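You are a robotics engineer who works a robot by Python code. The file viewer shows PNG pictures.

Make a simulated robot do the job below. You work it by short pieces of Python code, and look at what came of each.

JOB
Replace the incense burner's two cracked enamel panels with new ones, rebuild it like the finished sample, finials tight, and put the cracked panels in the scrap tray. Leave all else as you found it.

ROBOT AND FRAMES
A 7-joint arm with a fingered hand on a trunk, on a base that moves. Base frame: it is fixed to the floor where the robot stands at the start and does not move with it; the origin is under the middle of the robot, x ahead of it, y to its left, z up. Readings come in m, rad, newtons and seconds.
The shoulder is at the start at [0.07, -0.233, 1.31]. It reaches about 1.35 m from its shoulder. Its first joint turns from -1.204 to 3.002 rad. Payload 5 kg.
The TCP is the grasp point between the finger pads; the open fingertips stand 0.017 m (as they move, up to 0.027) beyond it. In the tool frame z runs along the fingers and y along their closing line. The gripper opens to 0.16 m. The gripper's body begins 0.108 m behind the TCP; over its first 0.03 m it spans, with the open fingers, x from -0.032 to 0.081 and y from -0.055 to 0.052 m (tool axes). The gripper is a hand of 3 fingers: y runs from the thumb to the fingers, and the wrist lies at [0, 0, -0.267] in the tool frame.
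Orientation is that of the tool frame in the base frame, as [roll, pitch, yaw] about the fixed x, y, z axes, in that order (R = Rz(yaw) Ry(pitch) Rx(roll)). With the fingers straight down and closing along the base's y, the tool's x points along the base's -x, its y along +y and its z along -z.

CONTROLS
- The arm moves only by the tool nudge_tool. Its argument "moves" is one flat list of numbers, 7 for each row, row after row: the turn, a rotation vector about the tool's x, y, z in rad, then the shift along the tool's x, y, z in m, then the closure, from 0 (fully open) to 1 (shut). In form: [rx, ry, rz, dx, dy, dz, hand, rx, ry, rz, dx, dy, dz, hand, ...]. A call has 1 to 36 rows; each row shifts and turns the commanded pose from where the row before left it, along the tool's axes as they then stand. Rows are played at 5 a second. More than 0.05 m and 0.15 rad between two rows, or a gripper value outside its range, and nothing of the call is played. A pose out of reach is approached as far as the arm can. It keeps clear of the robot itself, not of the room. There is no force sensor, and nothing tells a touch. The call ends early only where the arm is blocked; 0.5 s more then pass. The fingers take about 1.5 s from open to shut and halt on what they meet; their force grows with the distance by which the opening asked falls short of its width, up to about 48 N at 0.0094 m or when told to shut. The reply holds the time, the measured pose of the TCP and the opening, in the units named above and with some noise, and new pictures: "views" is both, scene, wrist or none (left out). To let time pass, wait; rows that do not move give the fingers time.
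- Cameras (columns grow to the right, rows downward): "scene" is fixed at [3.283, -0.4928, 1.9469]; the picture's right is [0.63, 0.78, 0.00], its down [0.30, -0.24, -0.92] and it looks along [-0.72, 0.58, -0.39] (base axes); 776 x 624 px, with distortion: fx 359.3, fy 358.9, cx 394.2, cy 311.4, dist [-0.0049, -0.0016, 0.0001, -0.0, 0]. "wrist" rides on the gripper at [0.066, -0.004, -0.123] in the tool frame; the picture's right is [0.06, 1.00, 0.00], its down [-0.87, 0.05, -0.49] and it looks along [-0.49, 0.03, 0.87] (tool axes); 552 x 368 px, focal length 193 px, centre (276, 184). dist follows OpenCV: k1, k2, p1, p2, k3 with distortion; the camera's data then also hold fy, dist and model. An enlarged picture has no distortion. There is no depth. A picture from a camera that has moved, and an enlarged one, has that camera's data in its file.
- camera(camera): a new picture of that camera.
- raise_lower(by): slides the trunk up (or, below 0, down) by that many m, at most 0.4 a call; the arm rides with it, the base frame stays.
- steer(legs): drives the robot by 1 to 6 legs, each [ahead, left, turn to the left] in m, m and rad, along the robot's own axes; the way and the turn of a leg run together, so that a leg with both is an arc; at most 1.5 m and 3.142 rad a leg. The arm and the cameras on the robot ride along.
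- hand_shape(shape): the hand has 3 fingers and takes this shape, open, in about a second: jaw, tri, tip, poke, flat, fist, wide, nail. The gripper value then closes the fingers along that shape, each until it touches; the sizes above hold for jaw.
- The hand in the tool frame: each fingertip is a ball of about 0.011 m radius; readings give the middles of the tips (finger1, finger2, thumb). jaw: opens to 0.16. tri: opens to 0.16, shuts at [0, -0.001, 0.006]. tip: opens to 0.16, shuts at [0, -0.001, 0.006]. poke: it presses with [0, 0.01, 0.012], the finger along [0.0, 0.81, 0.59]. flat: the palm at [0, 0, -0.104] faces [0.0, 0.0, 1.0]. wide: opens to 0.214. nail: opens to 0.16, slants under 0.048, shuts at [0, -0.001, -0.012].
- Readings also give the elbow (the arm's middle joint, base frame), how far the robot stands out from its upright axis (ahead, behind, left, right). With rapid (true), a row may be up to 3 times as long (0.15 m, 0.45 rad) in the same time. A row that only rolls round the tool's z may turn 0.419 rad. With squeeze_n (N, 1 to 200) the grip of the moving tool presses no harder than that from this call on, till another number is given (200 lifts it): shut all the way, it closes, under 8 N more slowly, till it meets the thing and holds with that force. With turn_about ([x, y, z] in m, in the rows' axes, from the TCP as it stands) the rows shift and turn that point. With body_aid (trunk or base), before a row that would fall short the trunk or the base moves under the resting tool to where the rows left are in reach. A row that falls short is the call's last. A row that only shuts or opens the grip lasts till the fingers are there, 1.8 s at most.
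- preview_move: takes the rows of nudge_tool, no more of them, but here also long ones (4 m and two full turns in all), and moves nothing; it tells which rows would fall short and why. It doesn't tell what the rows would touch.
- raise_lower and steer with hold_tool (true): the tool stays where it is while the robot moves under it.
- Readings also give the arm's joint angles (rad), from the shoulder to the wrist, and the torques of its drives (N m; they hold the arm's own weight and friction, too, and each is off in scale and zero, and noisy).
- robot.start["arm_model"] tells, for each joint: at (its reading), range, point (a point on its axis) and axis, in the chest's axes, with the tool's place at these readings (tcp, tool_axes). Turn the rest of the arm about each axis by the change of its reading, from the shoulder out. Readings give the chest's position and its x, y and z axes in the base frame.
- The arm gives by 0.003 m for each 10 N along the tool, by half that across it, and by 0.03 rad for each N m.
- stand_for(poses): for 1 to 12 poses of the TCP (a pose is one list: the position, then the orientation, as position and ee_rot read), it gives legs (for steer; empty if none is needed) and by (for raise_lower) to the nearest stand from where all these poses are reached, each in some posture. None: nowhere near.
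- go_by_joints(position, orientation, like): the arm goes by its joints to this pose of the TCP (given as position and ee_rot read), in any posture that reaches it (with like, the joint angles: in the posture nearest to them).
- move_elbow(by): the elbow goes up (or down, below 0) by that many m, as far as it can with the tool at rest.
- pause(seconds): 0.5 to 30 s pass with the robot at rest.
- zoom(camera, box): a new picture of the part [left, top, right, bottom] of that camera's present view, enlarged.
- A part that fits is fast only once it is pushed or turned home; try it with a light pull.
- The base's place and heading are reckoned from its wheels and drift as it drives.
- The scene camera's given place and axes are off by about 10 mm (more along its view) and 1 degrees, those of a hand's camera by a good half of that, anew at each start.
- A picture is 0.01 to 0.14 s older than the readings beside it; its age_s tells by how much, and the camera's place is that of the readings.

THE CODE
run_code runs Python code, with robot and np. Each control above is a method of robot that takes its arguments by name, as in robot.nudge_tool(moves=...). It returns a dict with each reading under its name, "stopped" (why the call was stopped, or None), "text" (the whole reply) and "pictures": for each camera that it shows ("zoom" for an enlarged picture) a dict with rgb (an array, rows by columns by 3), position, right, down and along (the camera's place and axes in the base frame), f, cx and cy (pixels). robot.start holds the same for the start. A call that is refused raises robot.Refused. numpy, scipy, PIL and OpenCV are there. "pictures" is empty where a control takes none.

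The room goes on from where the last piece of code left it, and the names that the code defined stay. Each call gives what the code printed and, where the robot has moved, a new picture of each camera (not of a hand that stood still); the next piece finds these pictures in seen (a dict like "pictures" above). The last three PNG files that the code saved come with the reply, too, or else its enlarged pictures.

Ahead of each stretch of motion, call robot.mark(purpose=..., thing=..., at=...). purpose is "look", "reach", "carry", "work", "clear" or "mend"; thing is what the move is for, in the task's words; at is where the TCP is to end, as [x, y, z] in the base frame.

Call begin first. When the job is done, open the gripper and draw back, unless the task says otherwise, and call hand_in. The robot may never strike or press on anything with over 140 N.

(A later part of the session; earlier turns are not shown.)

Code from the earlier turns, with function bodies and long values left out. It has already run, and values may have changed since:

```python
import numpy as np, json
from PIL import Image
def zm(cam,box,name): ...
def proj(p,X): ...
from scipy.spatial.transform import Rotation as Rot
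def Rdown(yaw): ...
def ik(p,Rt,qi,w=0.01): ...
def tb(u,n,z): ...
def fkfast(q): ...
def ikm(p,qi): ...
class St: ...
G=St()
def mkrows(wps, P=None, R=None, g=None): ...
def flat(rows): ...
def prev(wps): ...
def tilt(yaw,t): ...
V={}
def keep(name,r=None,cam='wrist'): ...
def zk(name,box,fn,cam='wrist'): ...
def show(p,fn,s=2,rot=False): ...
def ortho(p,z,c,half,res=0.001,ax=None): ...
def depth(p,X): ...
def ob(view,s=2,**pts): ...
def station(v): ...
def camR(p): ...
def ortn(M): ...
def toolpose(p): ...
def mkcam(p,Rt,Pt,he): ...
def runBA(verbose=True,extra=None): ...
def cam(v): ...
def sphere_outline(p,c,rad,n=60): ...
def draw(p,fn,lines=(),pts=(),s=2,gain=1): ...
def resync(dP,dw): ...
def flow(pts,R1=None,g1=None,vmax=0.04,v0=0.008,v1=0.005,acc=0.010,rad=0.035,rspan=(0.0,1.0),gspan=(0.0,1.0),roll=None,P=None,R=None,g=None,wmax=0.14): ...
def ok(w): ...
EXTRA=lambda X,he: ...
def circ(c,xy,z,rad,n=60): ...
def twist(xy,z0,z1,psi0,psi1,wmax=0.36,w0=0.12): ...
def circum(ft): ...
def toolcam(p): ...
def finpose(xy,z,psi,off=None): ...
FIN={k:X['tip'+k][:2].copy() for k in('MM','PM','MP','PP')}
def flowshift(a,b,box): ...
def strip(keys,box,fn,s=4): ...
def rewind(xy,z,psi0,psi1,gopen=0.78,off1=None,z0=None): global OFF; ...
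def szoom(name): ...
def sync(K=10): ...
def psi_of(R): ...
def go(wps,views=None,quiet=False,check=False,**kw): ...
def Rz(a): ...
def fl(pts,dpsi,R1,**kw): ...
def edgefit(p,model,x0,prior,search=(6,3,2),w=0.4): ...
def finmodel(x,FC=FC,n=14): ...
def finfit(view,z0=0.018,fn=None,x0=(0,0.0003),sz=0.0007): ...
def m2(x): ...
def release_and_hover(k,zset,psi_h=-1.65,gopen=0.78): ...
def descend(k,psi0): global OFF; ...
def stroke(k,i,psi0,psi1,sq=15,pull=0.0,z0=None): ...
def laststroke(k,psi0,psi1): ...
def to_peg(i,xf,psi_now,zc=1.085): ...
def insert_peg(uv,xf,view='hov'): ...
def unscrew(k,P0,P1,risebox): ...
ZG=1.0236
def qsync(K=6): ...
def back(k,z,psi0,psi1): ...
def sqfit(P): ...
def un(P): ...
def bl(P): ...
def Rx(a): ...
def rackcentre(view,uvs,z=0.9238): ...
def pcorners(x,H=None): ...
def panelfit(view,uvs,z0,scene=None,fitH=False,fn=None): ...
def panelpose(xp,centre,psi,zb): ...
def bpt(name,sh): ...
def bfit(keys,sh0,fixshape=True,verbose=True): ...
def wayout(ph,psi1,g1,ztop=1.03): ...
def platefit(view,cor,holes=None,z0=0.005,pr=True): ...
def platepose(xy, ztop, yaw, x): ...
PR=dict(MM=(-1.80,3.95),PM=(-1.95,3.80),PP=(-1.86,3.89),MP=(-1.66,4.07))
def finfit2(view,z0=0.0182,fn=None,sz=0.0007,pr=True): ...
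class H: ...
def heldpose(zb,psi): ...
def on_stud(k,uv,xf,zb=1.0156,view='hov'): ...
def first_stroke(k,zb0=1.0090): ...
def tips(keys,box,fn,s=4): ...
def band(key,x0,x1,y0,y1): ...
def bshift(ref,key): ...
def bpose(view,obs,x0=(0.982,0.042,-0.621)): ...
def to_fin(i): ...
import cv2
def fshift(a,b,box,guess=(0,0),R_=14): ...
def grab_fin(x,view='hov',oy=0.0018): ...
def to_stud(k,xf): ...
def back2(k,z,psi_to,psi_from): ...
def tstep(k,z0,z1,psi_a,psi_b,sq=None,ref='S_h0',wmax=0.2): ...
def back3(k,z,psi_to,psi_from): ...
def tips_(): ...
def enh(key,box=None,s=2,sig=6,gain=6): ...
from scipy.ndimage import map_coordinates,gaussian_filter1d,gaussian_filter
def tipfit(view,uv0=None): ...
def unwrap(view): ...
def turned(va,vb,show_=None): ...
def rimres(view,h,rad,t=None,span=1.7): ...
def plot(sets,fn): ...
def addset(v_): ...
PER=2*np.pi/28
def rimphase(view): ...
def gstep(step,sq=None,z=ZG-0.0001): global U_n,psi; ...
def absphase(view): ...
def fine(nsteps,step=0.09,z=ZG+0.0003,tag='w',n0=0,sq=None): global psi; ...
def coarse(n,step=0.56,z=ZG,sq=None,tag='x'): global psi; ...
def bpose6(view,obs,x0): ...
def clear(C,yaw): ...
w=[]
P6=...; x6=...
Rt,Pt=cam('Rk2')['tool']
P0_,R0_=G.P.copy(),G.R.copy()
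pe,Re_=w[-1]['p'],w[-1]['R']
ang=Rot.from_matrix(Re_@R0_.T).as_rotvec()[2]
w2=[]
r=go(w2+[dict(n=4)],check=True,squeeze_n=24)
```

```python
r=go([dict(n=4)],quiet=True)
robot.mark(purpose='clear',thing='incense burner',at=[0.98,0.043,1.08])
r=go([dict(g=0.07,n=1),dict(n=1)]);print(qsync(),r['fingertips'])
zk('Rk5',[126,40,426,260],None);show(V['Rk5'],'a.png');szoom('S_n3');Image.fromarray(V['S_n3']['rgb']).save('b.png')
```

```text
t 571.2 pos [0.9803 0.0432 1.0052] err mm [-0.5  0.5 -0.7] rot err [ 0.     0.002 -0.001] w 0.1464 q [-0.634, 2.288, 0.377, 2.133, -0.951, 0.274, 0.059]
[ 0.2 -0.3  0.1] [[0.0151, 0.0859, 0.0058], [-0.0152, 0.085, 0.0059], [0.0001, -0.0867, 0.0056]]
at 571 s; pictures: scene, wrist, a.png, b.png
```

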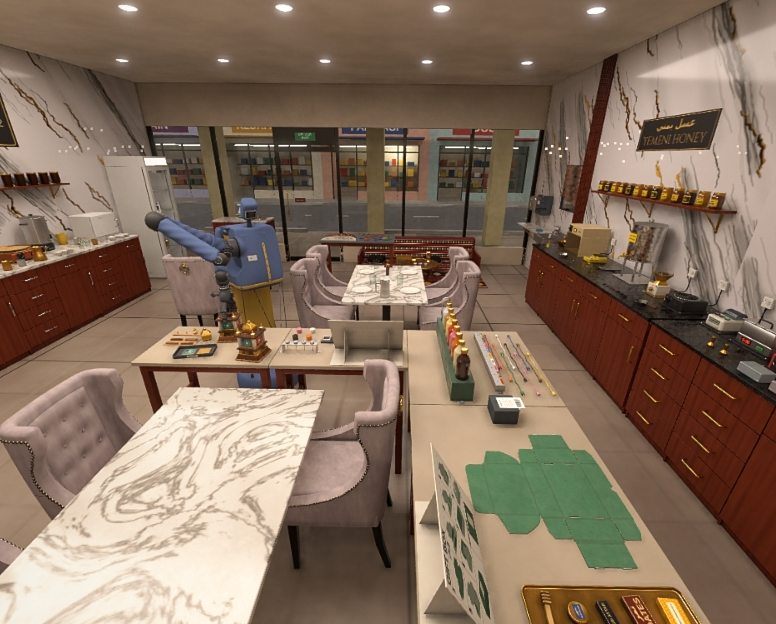

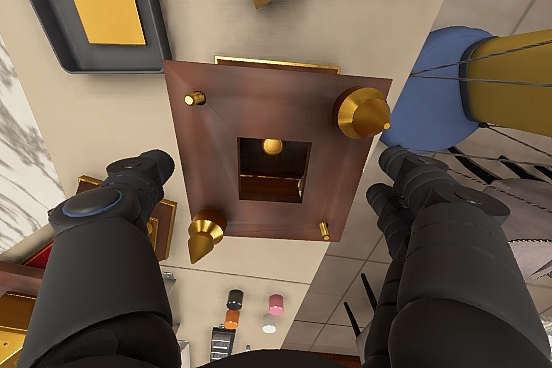

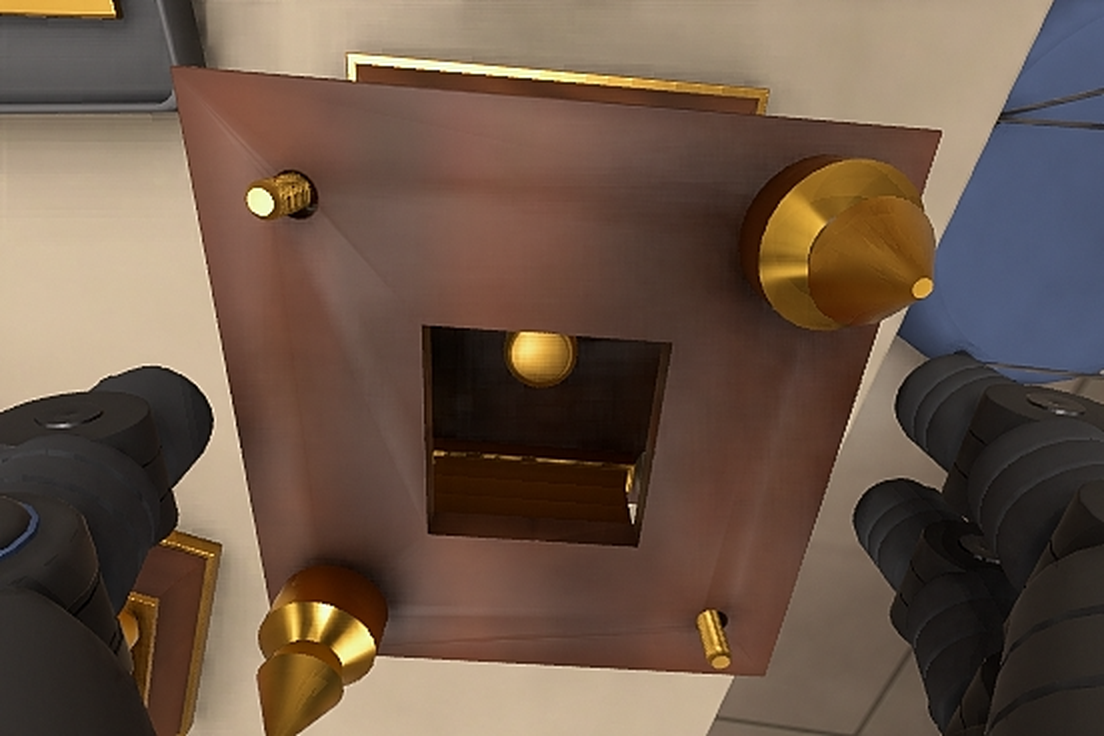

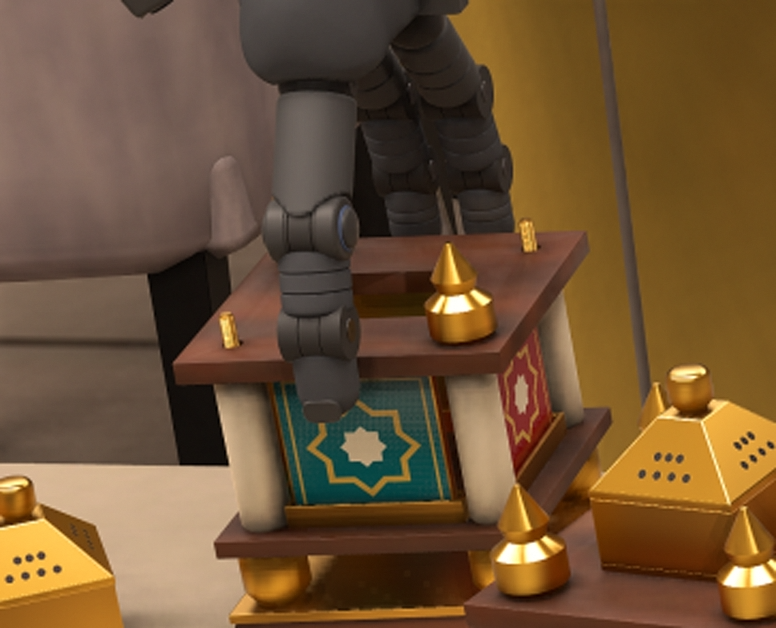

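```python
bx,F=bpose('Rk5',[('PM',.046,1.0196,(260.5,201)),('MP',.046,1.0196,(721,662)),('MM',.046,1.0481,(923,288)),('PM',.064,1.0055,(172,66)),('MM',.064,1.0055,(942,130)),('MP',.064,1.0055,(765,675))],x0=(0.98,0.04,-0.6))
FIN.update(F);print(F)
k='PP';psi=1.6;psi_n=np.arctan2(-G.R[1,0],-G.R[0,0])
robot.mark(purpose='reach',thing='finial',at=[*FIN[k],ZG])
OFF=np.array([-0.0003,0.0008,0]);p1,R1=finpose(FIN[k],ZG+0.0004,psi)
w=fl([[G.P[0],G.P[1],1.085],[p1[0],p1[1],1.085],p1],psi-psi_n,R1,g1=0.76,rad=0.015,rspan=(0.3,0.62),gspan=(0.3,0.62),vmax=0.02,v0=0.006,v1=0.003,acc=0.005,wmax=0.14)+[dict(n=2)]
# the fingers need 1.2 s to come in: keep the last 4 cm for after that
for a in w: print(a['p'].round(3) if 'p' in a else None,round(a.get('g',-1),2))
print(ok(w))
```

```text
burner [ 0.9822  0.04   -0.5696 -0.0008] rms 0.89
{'MM': array([0.9186, 0.0261]), 'PM': array([ 0.9961, -0.0235]), 'MP': array([0.9683, 0.1036]), 'PP': array([1.0457, 0.0539])}
[0.981 0.042 1.014] 0.07
[0.981 0.042 1.027] 0.07
[0.981 0.042 1.045] 0.07
[0.981 0.042 1.062] 0.07
[0.982 0.042 1.076] 0.2
[0.992 0.044 1.085] 0.36
[1.006 0.047 1.085] 0.51
[1.02  0.049 1.085] 0.67
[1.034 0.052 1.085] 0.76
[1.046 0.054 1.074] 0.76
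[1.047 0.054 1.055] 0.76
[1.047 0.054 1.04 ] 0.76
[1.047 0.054 1.029] 0.76
[1.047 0.054 1.024] 0.76
None -1
True
at 571 s; pictures: scene, wrist
```

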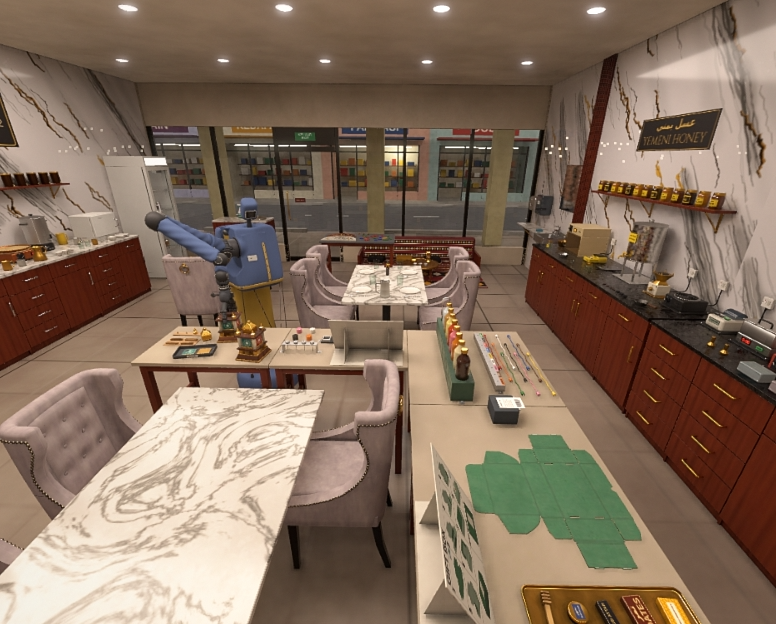

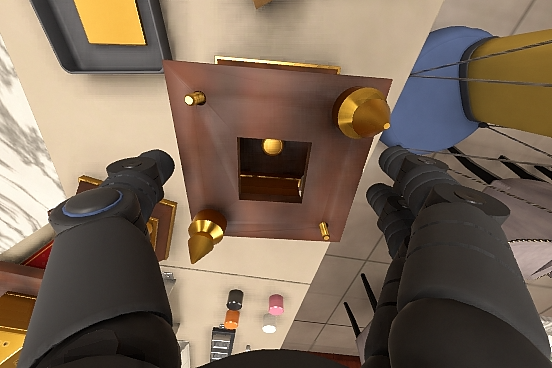

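```python
r=go(w)
def centre(k,z,psi,tol=0.0007):
    """measure the finial between the open fingers; shift the turning axis if it is off"""
    zk('c0',[248,153,308,201],None);t=tipfit('c0');Rt,Pt=cam('c0')['tool'];qsync()
    ax=(G.P+G.R@np.array([t[0],t[1],0]))[:2]   # axis in commanded coordinates
    print('tip in tool',(t[:2]*1000).round(1),'axis vs FIN',((ax-FIN[k])*1000).round(1),'measured axis vs FIN',(((Pt+Rt@t)[:2]-FIN[k])*1000).round(1))
    return t,ax,(Pt+Rt@t)[:2]
t,ax,am=centre(k,ZG,psi)
show(V['c0'],'a.png')
```

```text
t 574.7 pos [1.0464 0.0544 1.0237] err mm [-0.1  0.7 -0.3] rot err [0.001 0.007 0.001] w 0.0391 q [-0.703, 2.361, 0.445, 1.988, -0.956, 0.36, -0.565]
tip in tool [0.3 0.8] axis vs FIN [-0.1 -0.3] measured axis vs FIN [0.3 0.1]
at 575 s; pictures: scene, wrist, a.png
```

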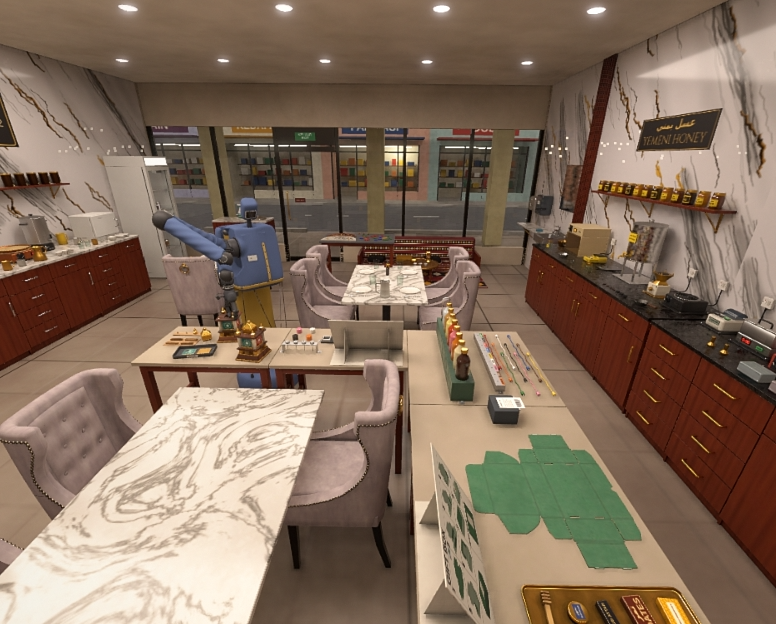

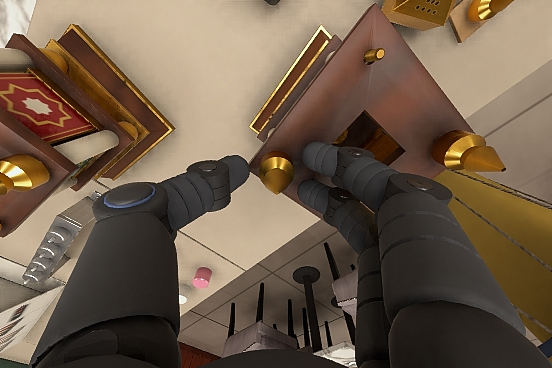

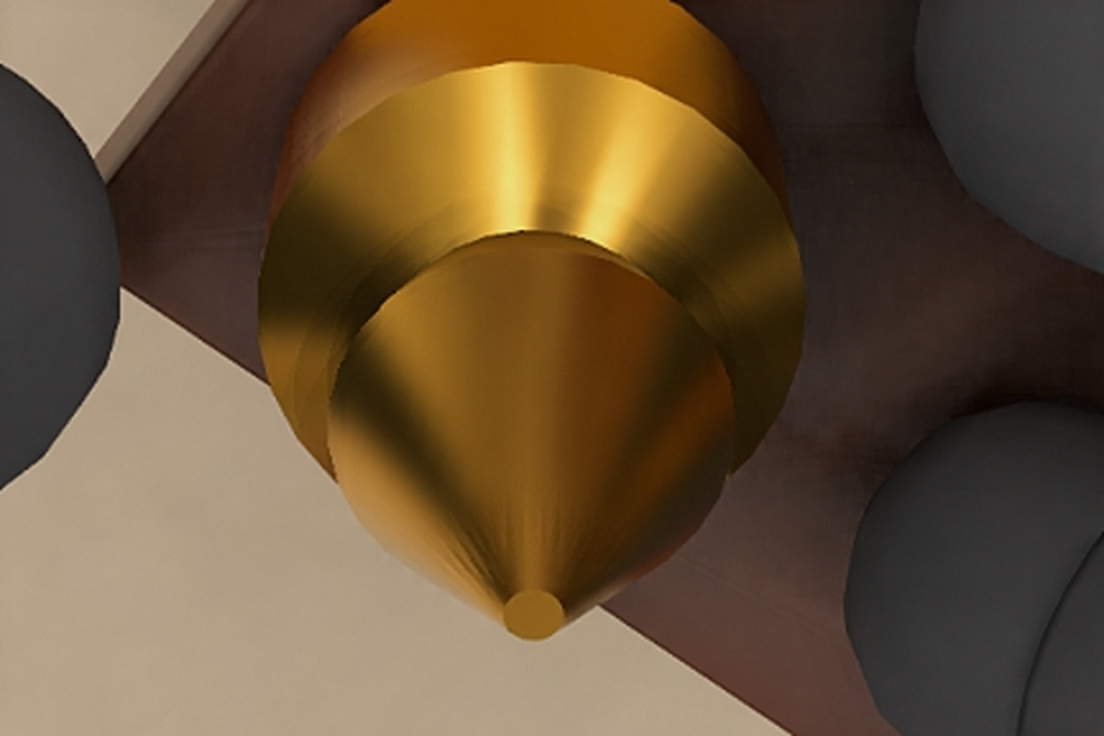

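```python
def bmove(ref='S_h0',key='S_tmp'):
    b=bshift(ref,key);v=[np.hypot(*q) for q in b[1:] if q is not None]
    return (max(v) if v else 9),b
def snug(nmax,step=0.1,z=ZG+0.0004,sq=None,hold=0):
    global psi
    zk('f0',[248,153,308,201],None);a0=absphase('f0')[0];tot=0;stuck=0
    for i in range(nmax):
        if psi-step<PR[k][0]: print('range end');return 'range'
        kw={} if sq is None else dict(squeeze_n=sq)
        p,R=finpose(FIN[k],z,psi-step);psi-=step;r=go([dict(p=p,R=R,n=1)]+[dict(n=1)]*hold,quiet=True,**kw)
        zk('f1',[248,153,308,201],None);t=tipfit('f1')
        try: a,rp=absphase('f1')
        except Exception: print('no rim');return 'grip'
        d=(a-a0+0.16)%PER-0.16;a0=a;tot+=d;szoom('S_tmp');m,b=bmove();tq=r['joint torques'][6]
        print('psi %.2f finial %+.3f sum %+.3f'%(psi,d,tot),rp[1:3],'tip',(t[:2]*1000).round(1),'fingers',[q[1] for q in tips_()],'tq',tq,'burner %.2f'%m)
        stuck=stuck+1 if d>-0.035 else 0
        if m>0.9: return 'burner'
        if stuck>=2: return 'stuck'
        if min(r['fingertips'][0][1],r['fingertips'][1][1])<0.0105 or abs(t[0])>0.0028 or t[1]>0.0045: return 'grip'
    return 'more'
robot.mark(purpose='work',thing='finial',at=[*FIN[k],ZG])
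szoom('S_h0')
r=go([dict(g=1.0,n=1),dict(n=2)],squeeze_n=10,quiet=True);print(tips_())
print(snug(14))
Image.fromarray(V['S_tmp']['rgb']).save('a.png');show(V['f1'],'b.png')
```

```text
[[15.1, 12.5, 7.1], [-15.1, 7.7, 5.8], [0.0, -23.5, 4.8]]
no rim
grip
at 580 s; pictures: scene, wrist, a.png, b.png
```

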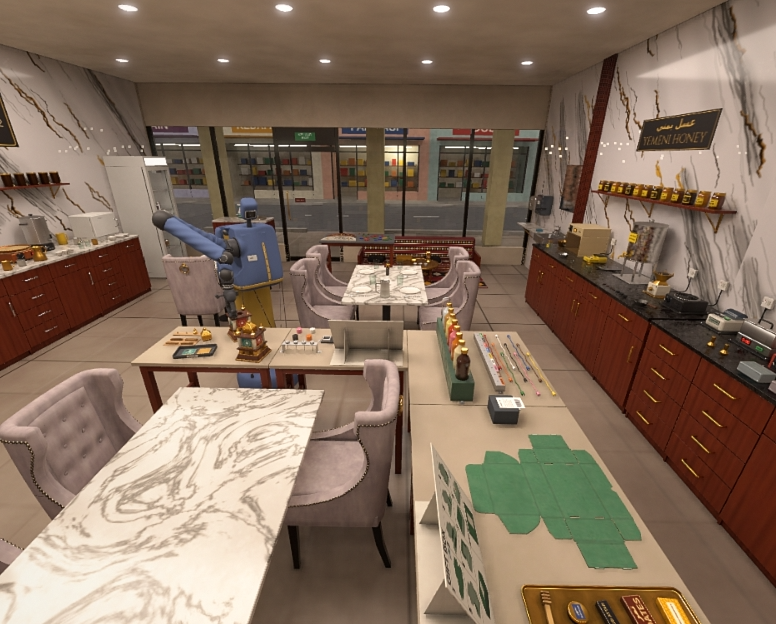

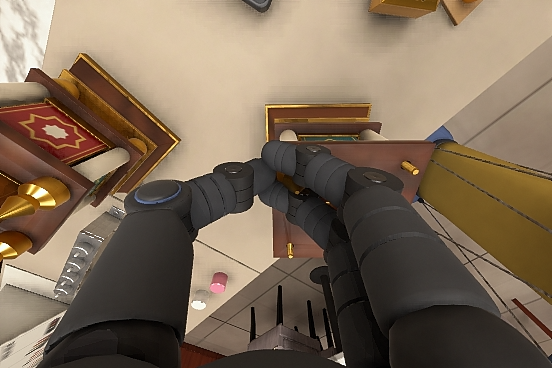

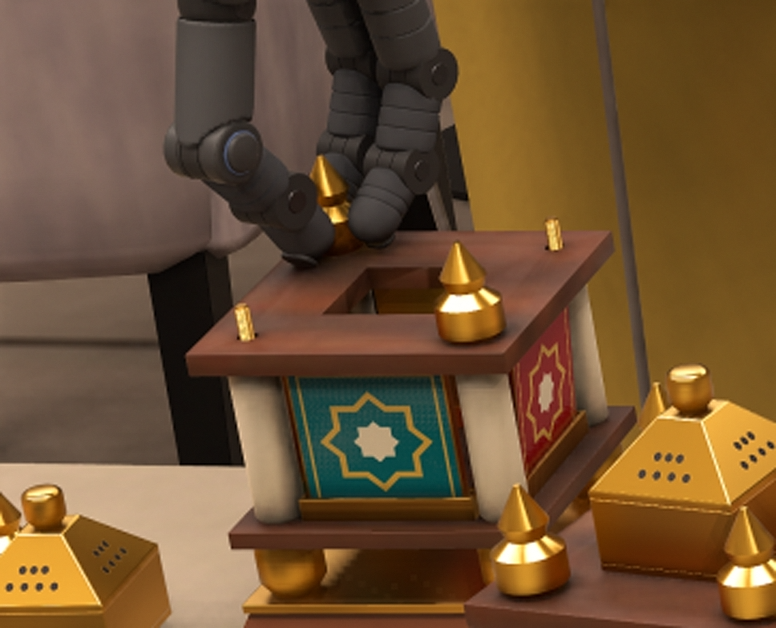

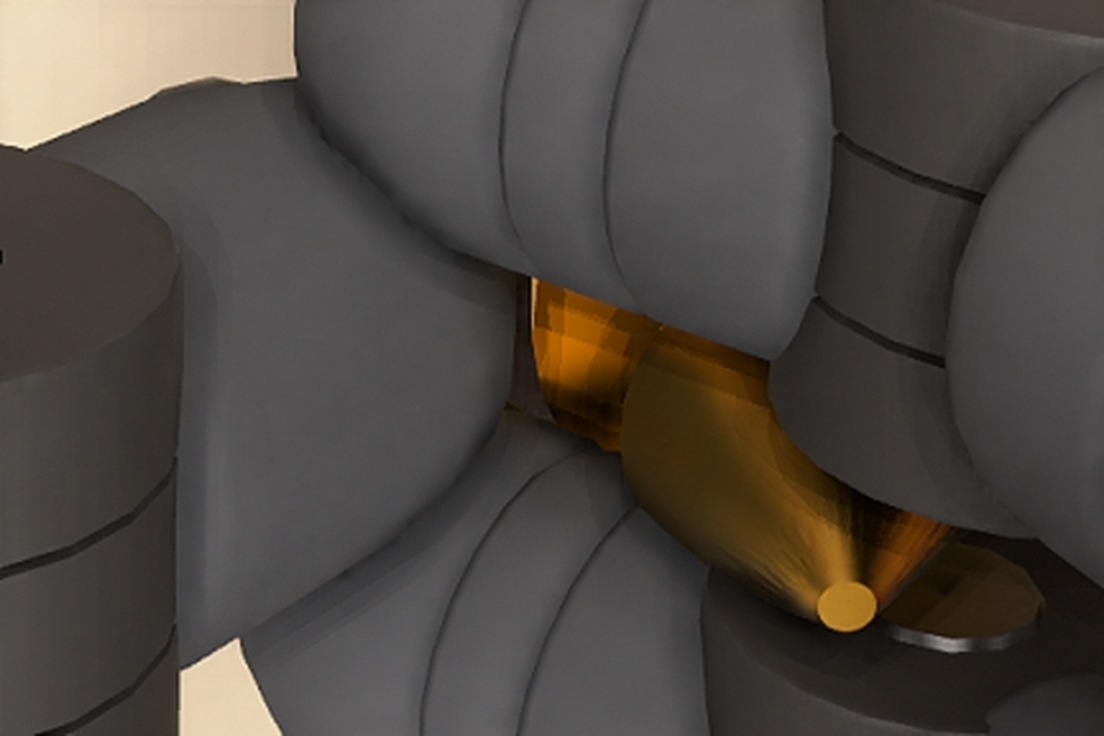

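```python
print(G.last['t'],tips_(),G.last['position'],G.last['joint torques'])
zm('scene',[205,295,255,345],'a.png')
zk('bz',[216,80,486,280],None);show(V['bz'],'b.png')
show(V['f0'],'c.png')
```

```text
579.8 [[15.2, 0.4, 3.4], [-13.9, -2.1, 1.7], [-0.2, -12.9, 1.8]] [1.0476, 0.0534, 1.0272] [28.17, 22.2, 12.0, -0.23, 1.61, 0.48, -0.06]
at 580 s; pictures: a.png, b.png, c.png
```

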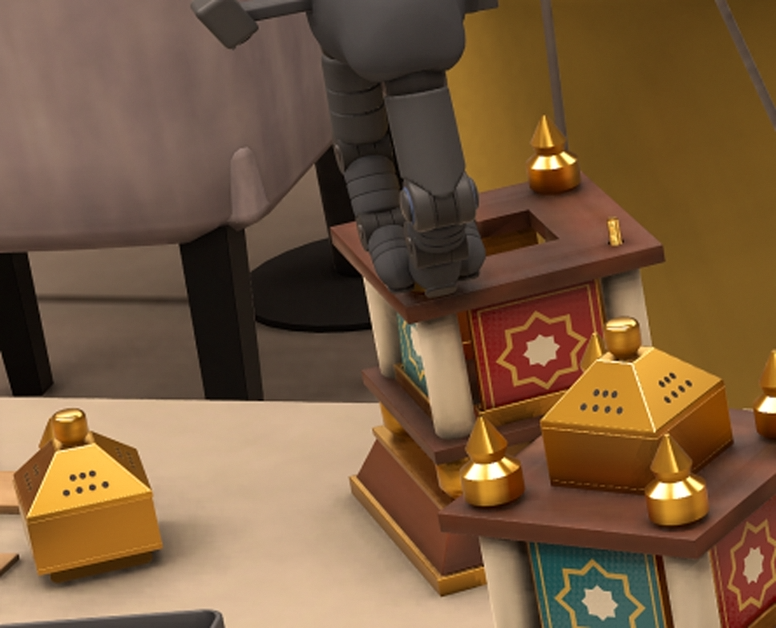

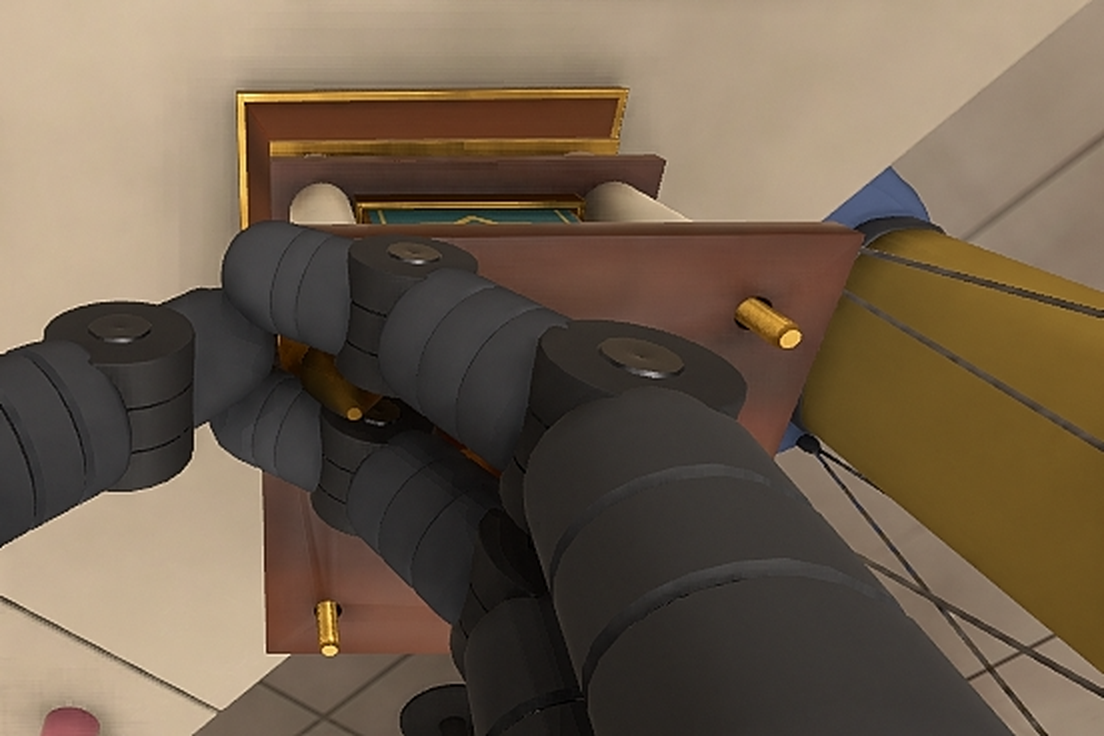

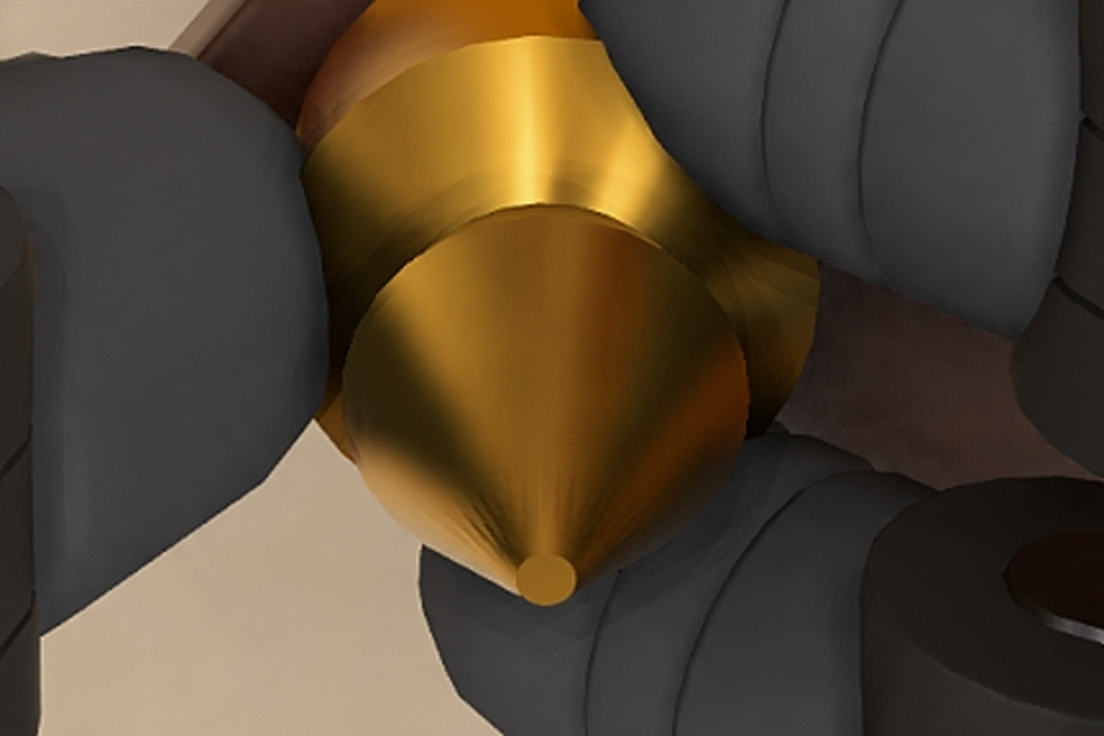

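```python
robot.mark(purpose='mend',thing='incense burner',at=[1.047,0.054,1.08])
def sz2(name): V[name]=robot.zoom(camera='scene',box=[215,300,257,334])['pictures']['zoom'];return V[name]
sz2('T0');Image.fromarray(V['T0']['rgb']).save('a.png')
print(qsync(),G.P)
def tmove(a,b): return [None if (q:=flowshift(V[a],V[b],bb)) is None else (float(q[0]),float(q[1])) for bb in ((400,125,490,235),(225,440,300,520),(500,260,590,330))]
for i in range(4):
    dz=0.005 if i else 0.006
    r=go([dict(p=G.P+[0,0,dz/2],n=1),dict(p=G.P+[0,0,dz],n=1)],quiet=True);sz2('T1')
    m=tmove('T0','T1');print(r['t'],((np.array(r['position'])-G.P)*1000).round(1),tips_(),r['joint torques'],m)
    if max(abs(q[1]) if q else 9 for q in m)>4: break
Image.fromarray(V['T1']['rgb']).save('b.png')
```

```text
[-0.2 -0.4 -0.2] [1.0463 0.0532 1.0238]
580.9 [ 2.  -0.1 -0.7] [[15.2, 0.4, 3.4], [-14.5, -0.9, 3.2], [0.4, -11.5, 2.1]] [36.38, 21.32, 13.81, -3.64, -0.14, 1.07, 0.24] [(-0.2, -0.01), (-0.0, 0.01), (-0.0, -0.0)]
581.8 [-0.7 -1.   0.8] [[14.8, -0.2, 4.0], [-14.5, -0.9, 3.2], [0.4, -11.5, 2.1]] [35.25, 22.23, 13.86, -5.02, 0.12, 0.64, 0.04] [(-0.05, -0.01), (0.03, 0.01), (-0.01, -0.0)]
582.6 [ 1.4 -0.8  0.3] [[15.4, 0.6, 3.7], [-14.5, -0.9, 3.2], [0.9, -10.5, 1.9]] [35.48, 22.77, 14.05, -5.49, 0.14, 0.19, 0.0] [(0.14, 0.01), (0.02, 0.01), (0.01, 0.01)]
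583.3 [-1.2  0.5  0.3] [[15.4, 0.6, 3.7], [-14.5, -0.9, 3.2], [0.9, -10.5, 1.9]] [35.11, 21.03, 14.65, -6.43, -0.15, -0.24, 0.15] [(0.16, 0.07), (0.02, 0.01), (0.0, 0.05)]
at 583 s; pictures: scene, wrist, a.png, b.png
```

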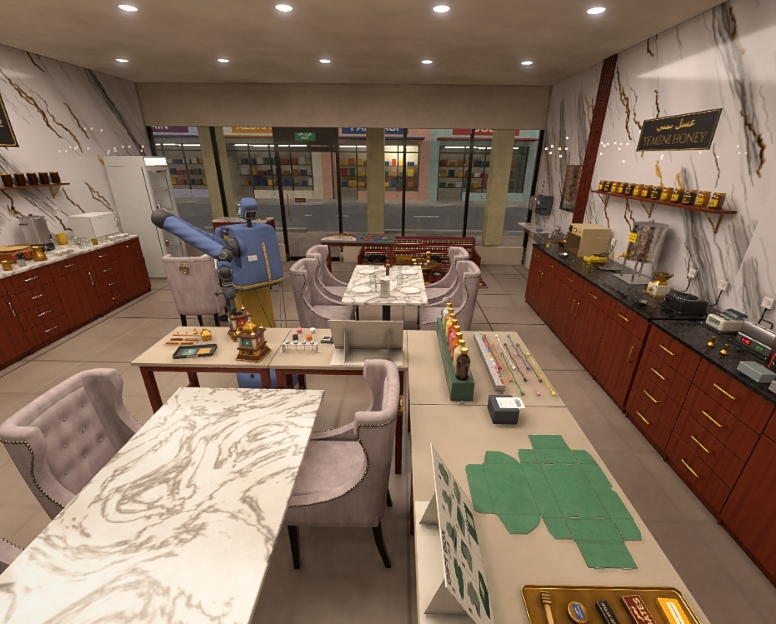

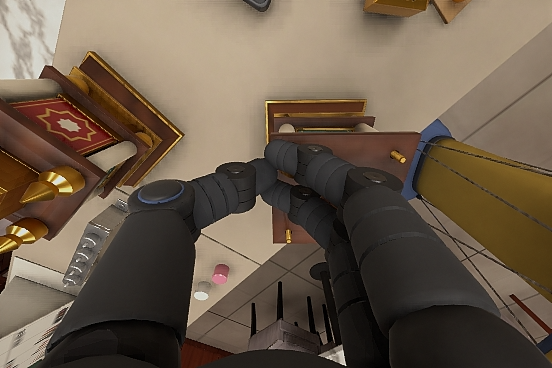

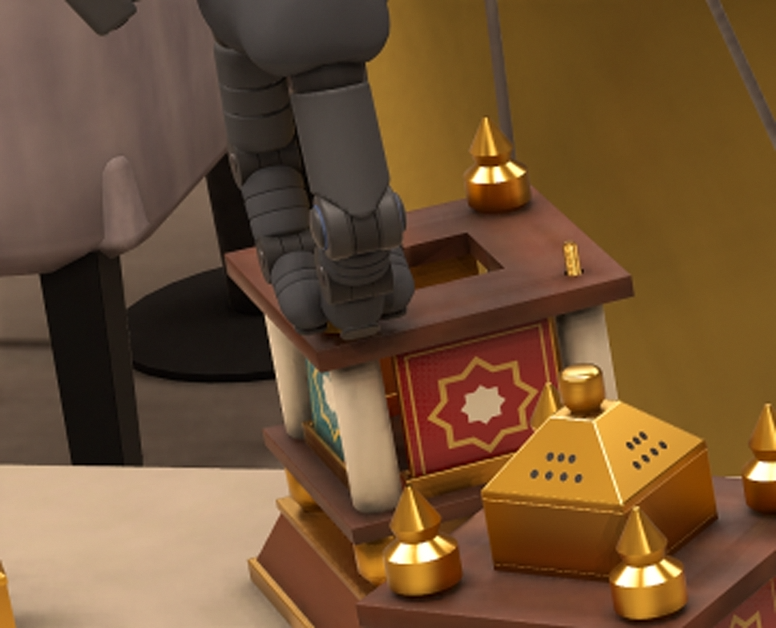

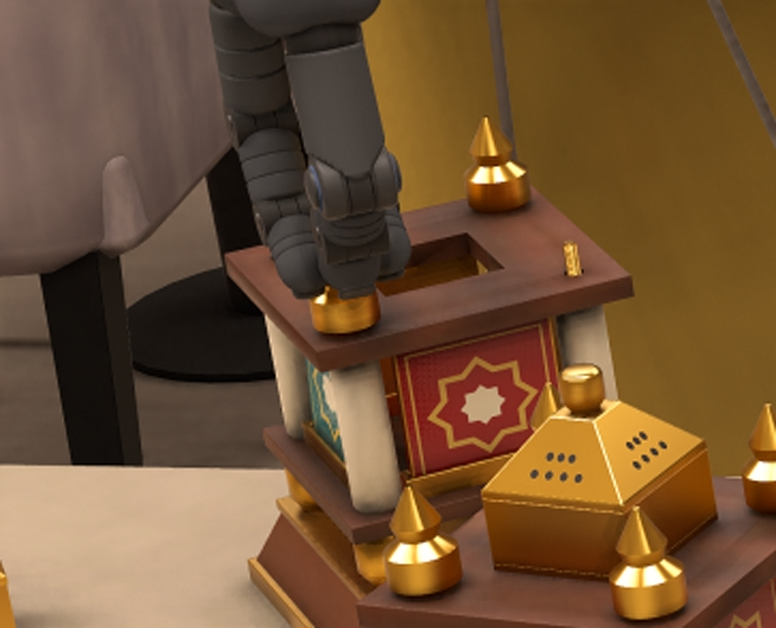

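```python
bx,F=bpose('bz',[('PM',.046,1.0196,(791,338)),('MP',.046,1.0196,(330,650)),('PP',.046,1.0481,(354,414)),('PM',.064,1.0055,(866,236)),('MP',.064,1.0055,(266,652))],x0=(0.99,0.1,-1.57))
C0=bx[:2];y0=bx[2];psg=y0+np.pi;psi_n=np.arctan2(-G.R[1,0],-G.R[0,0]);print(psg,psi_n)
hov=np.array([*C0,1.08])
w=flow([[G.P[0],G.P[1],1.085],hov],R1=Rdown(psg),g1=0.05,vmax=0.014,v0=0.005,v1=0.004,acc=0.004,rad=0.012,rspan=(0.4,1.0),gspan=(0.33,0.9))+[dict(n=2)]
r=go(w,check=True,views='wrist');keep('bw',r)
zk('bz',[146,50,416,230],None);show(V['bz'],'a.png')
```

```text
burner [ 0.9864  0.0984 -1.5584 -0.0008] rms 0.89
1.583194012697809 1.4994634841160936
t 586.2 pos [0.9859 0.0991 1.081 ] err mm [-0.5  0.7  1. ] rot err [-0.     0.001 -0.001] w 0.1485 q [-0.581, 2.356, 0.494, 2.147, -1.011, 0.391, -0.421]
at 586 s; pictures: scene, wrist, a.png
```

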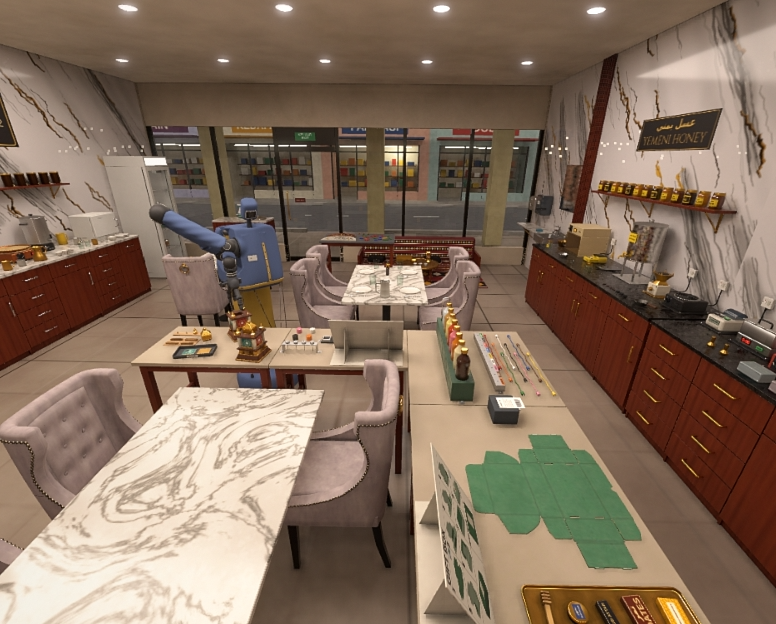

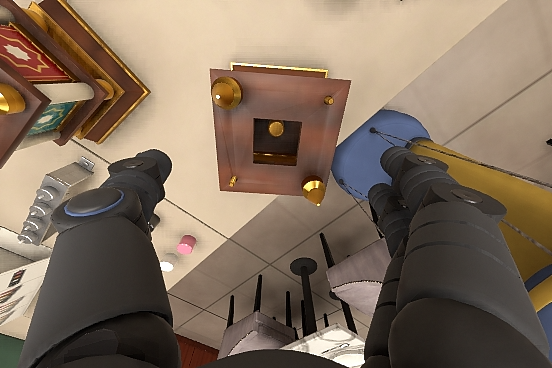

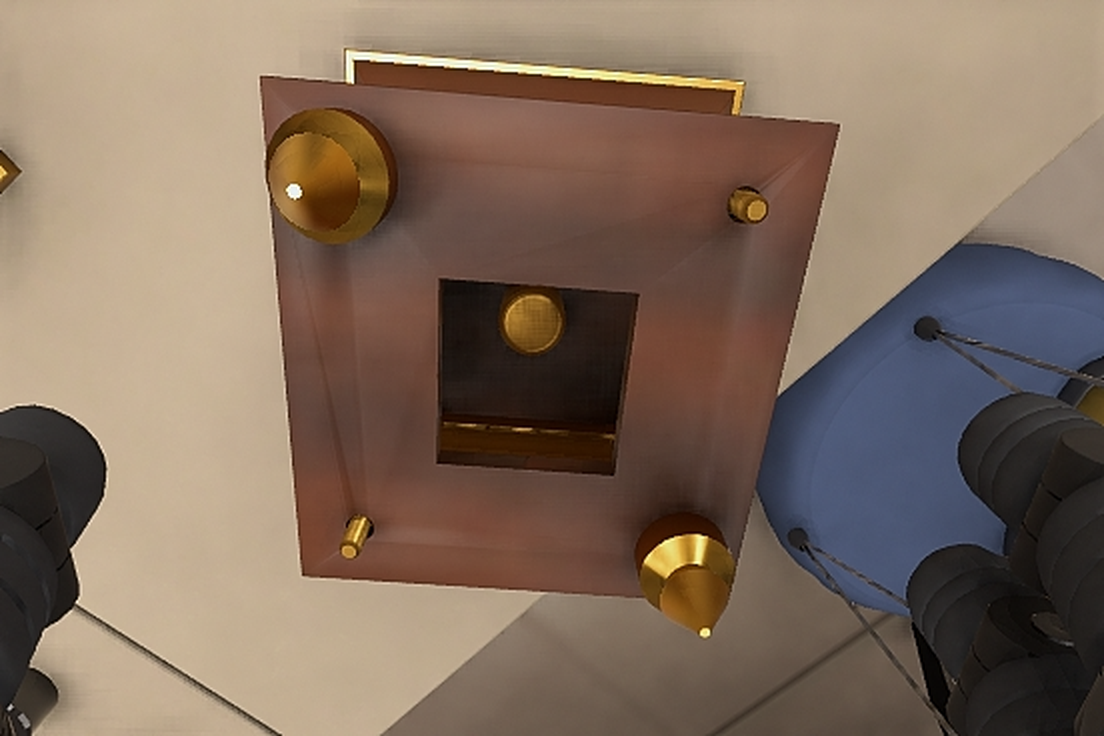

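```python
bx,F=bpose('bz',[('PM',.046,1.0196,(757,209.5)),('MP',.046,1.0196,(350,551)),('PP',.046,1.0481,(293.5,191)),('MM',.046,1.0481,(705,632.5)),('PP',.064,1.0055,(260,76)),('PM',.064,1.0055,(840,125)),('MP',.064,1.0055,(302,575))],x0=(0.99,0.1,-1.57))
def zoomat(name,X,half=25):
    c=cam('bw');u,v=proj(c,X);zk(name,[int(u-half*1.5),int(v-half),int(u+half*1.5),int(v+half)],None)
def gphase(view,xy,zb=1.0055,span=1.1,fn=None):
    c=cam(view);g=np.log(V[view]['rgb'].astype(np.float32)+10);g=np.stack([cv2.GaussianBlur(g[...,i],(0,0),0.7) for i in range(3)])
    xy=np.array(xy,float);z=zb+0.01654;rad=0.01291
    # centre from the tip ring
    gg=g.mean(0);gy,gx=np.gradient(gg);an=np.linspace(0,2*np.pi,40,endpoint=False);ring=np.c_[np.cos(an),np.sin(an),0*an]*0.0013
    def score(x,y):
        q=np.array([x,y,zb+0.0426]);uv=proj(c,q+ring);n=uv-proj(c,q);n/=np.linalg.norm(n,axis=1)[:,None]
        return np.sqrt(np.abs(map_coordinates(gx,uv.T[::-1],order=1)*n[:,0]+map_coordinates(gy,uv.T[::-1],order=1)*n[:,1])).mean()
    b=max((score(x,y),x,y) for x in xy[0]+np.arange(-0.0025,0.0025,0.00012) for y in xy[1]+np.arange(-0.0025,0.0025,0.00012));xy=np.array(b[1:])
    cp=c['position'] if 'position' in c else c['tool'][1]+c['tool'][0]@np.array([0.066,-0.004,-0.123]);a0=np.arctan2(cp[1]-xy[1],cp[0]-xy[0])
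    a=a0+np.arange(-span,span,0.01);dr=np.linspace(-0.0007,0.0007,57);S=[]
    for d in dr:
        uv=proj(c,np.c_[xy[0]+(rad+d)*np.cos(a),xy[1]+(rad+d)*np.sin(a),np.full(len(a),z)]);S.append([map_coordinates(g[i],uv.T[::-1],order=3,mode='nearest') for i in range(3)])
    D=np.sqrt((np.gradient(np.array(S),axis=0)**2).sum(1));i=D.argmax(0).clip(6,50);o=[]
    for j in range(len(a)):
        ww=D[i[j]-6:i[j]+7,j];ww=np.clip(ww-0.5*ww.max(),0,None);o.append((ww*dr[i[j]-6:i[j]+7]).sum()/ww.sum())
    o=np.array(o);best=[];A_=np.c_[np.ones(len(a)),np.cos(a),np.sin(a),np.cos(2*a)]
    for ph in np.arange(0,PER,0.003):
        s=rad*np.cos(PER/2)/np.cos((a-ph)%PER-PER/2)-rad;wt=np.ones(len(a))
        for it in range(4):
            res=o-s-A_@np.linalg.lstsq(A_*wt[:,None],(o-s)*wt,rcond=None)[0];wt=1/np.sqrt(1+(res/0.00003)**2)
        best.append((np.log(1+(res/0.00003)**2).mean(),ph))
    best.sort()
    if fn: plot([(a-a0,o,np.zeros(len(a)),view)],fn)
    return round(best[0][1],3),round(best[0][0],2),round(best[-1][0],2),xy.round(4)
zoomat('gP',[*F['PP'],1.03],18);zoomat('gM',[*F['MM'],1.03],18)
for v_,k_ in (('gP','PP'),('gM','MM')):
    ph=gphase(v_,F[k_]);print(k_,'now',ph,'relative to burner',round((ph[0]-bx[2])%PER,3))
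ph=gphase('c0',FIN['PP']);print('PP before',ph,round((ph[0]+0.5696)%PER,3))
ph=gphase('w9',[0.9190,0.0405]);print('MM before',ph,round((ph[0]+0.645)%PER,3))
ph=gphase('tg3',[0.9192,0.0386]);print('MM earlier',ph,round((ph[0]+0.6423)%PER,3))
Image.fromarray(np.hstack([V['gP']['rgb'],V['gM']['rgb']])).save('a.png')
```

```text
burner [ 0.9863  0.0994 -1.5651 -0.0001] rms 0.64
PP now (np.float64(0.042), np.float64(0.81), np.float64(1.51), array([1.033 , 0.0536])) relative to burner 0.036
MM now (np.float64(0.165), np.float64(0.36), np.float64(1.11), array([0.9402, 0.145 ])) relative to burner 0.159
PP before (np.float64(0.156), np.float64(0.49), np.float64(1.37), array([1.0461, 0.0541])) 0.052
MM before (np.float64(0.042), np.float64(0.39), np.float64(1.19), array([0.9178, 0.0398])) 0.014
MM earlier (np.float64(0.195), np.float64(1.04), np.float64(1.67), array([0.919 , 0.0384])) 0.164
at 586 s; pictures: a.png
```

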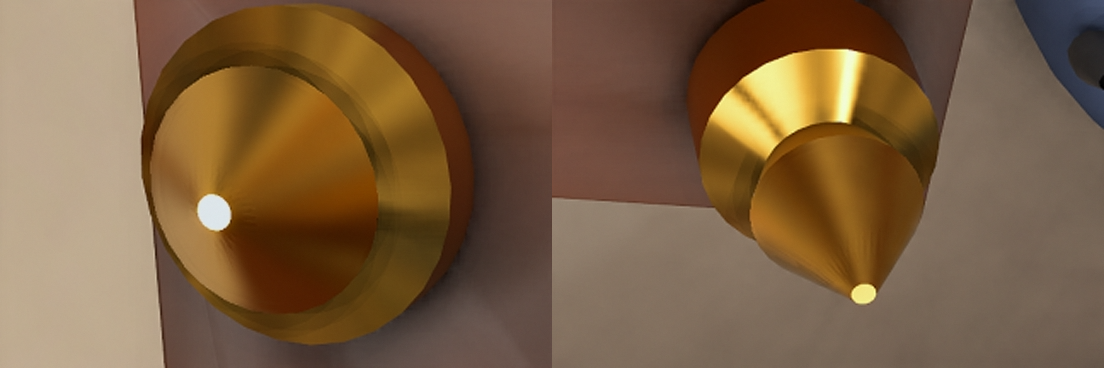

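```python
qsync();C0=bx[:2].copy();y0=bx[2];psg=y0+np.pi;Rg=Rdown(psg);pg=np.array([*C0,1.0055])+Rg@np.array([0,0.002,0])
r=go(flow([pg+[0,0,0.05],pg],R1=Rg,g1=0.08,vmax=0.02,v0=0.005,v1=0.003,acc=0.004,rad=0.012,gspan=(0.3,0.8),rspan=(0,0.3)),check=True,quiet=True)
r=go([dict(g=1.0,n=1),dict(n=3)],squeeze_n=20);print(r['fingertips']);qsync()
assert all(0.062<abs(f[1])<0.08 for f in r['fingertips'])
C1=np.array([0.9823,0.0420]);y1=-0.621+0.02
P0_,R0_=G.P.copy(),G.R.copy();offc=P0_-np.array([*C0,P0_[2]]);w=[];N_=22
for i in range(1,N_+1):
    t=i/N_;s_=0.35*t+0.65*(0.5-0.5*np.cos(np.pi*t));a=(y1-y0)*s_;C=C0+(C1-C0)*s_
    w.append(dict(p=np.array([*C,P0_[2]])+Rz(a)@offc+[0,0,0.0004],R=Rz(a)@R0_,n=1))
robot.mark(purpose='mend',thing='incense burner',at=list(w[-1]['p']))
zk('Rk1',[126,40,426,260],None)
r=go(w[:7],check=True);print(r['fingertips'],r['joint torques'])
zk('Rk2',[126,40,426,260],None);show(V['Rk2'],'a.png');sz2('T1');Image.fromarray(V['T1']['rgb']).save('b.png')
```

```text
t 590.1 pos [0.9829 0.0998 1.0068] err mm [-1.4  0.4  1.3] rot err [ 0.002  0.008 -0.003] w 0.1169 q [-0.705, 2.349, 0.482, 2.152, -0.949, 0.274, -0.4]
[[0.0149, 0.068, 0.0061], [-0.0147, 0.0693, 0.0061], [-0.0001, -0.0759, 0.0039]]
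t 592.0 pos [0.9851 0.0838 1.0073] err mm [ 1.8 -0.   1.4] rot err [ 0.005  0.011 -0.018] w 0.1126 q [-0.681, 2.34, 0.442, 2.143, -0.935, 0.284, -0.665]
[[0.0146, 0.0665, 0.0056], [-0.0149, 0.0643, 0.007], [0.0003, -0.0729, 0.005]] [30.78, 21.3, 11.93, -2.85, -0.39, 0.2, -0.46]
at 593 s; pictures: scene, wrist, a.png, b.png
```

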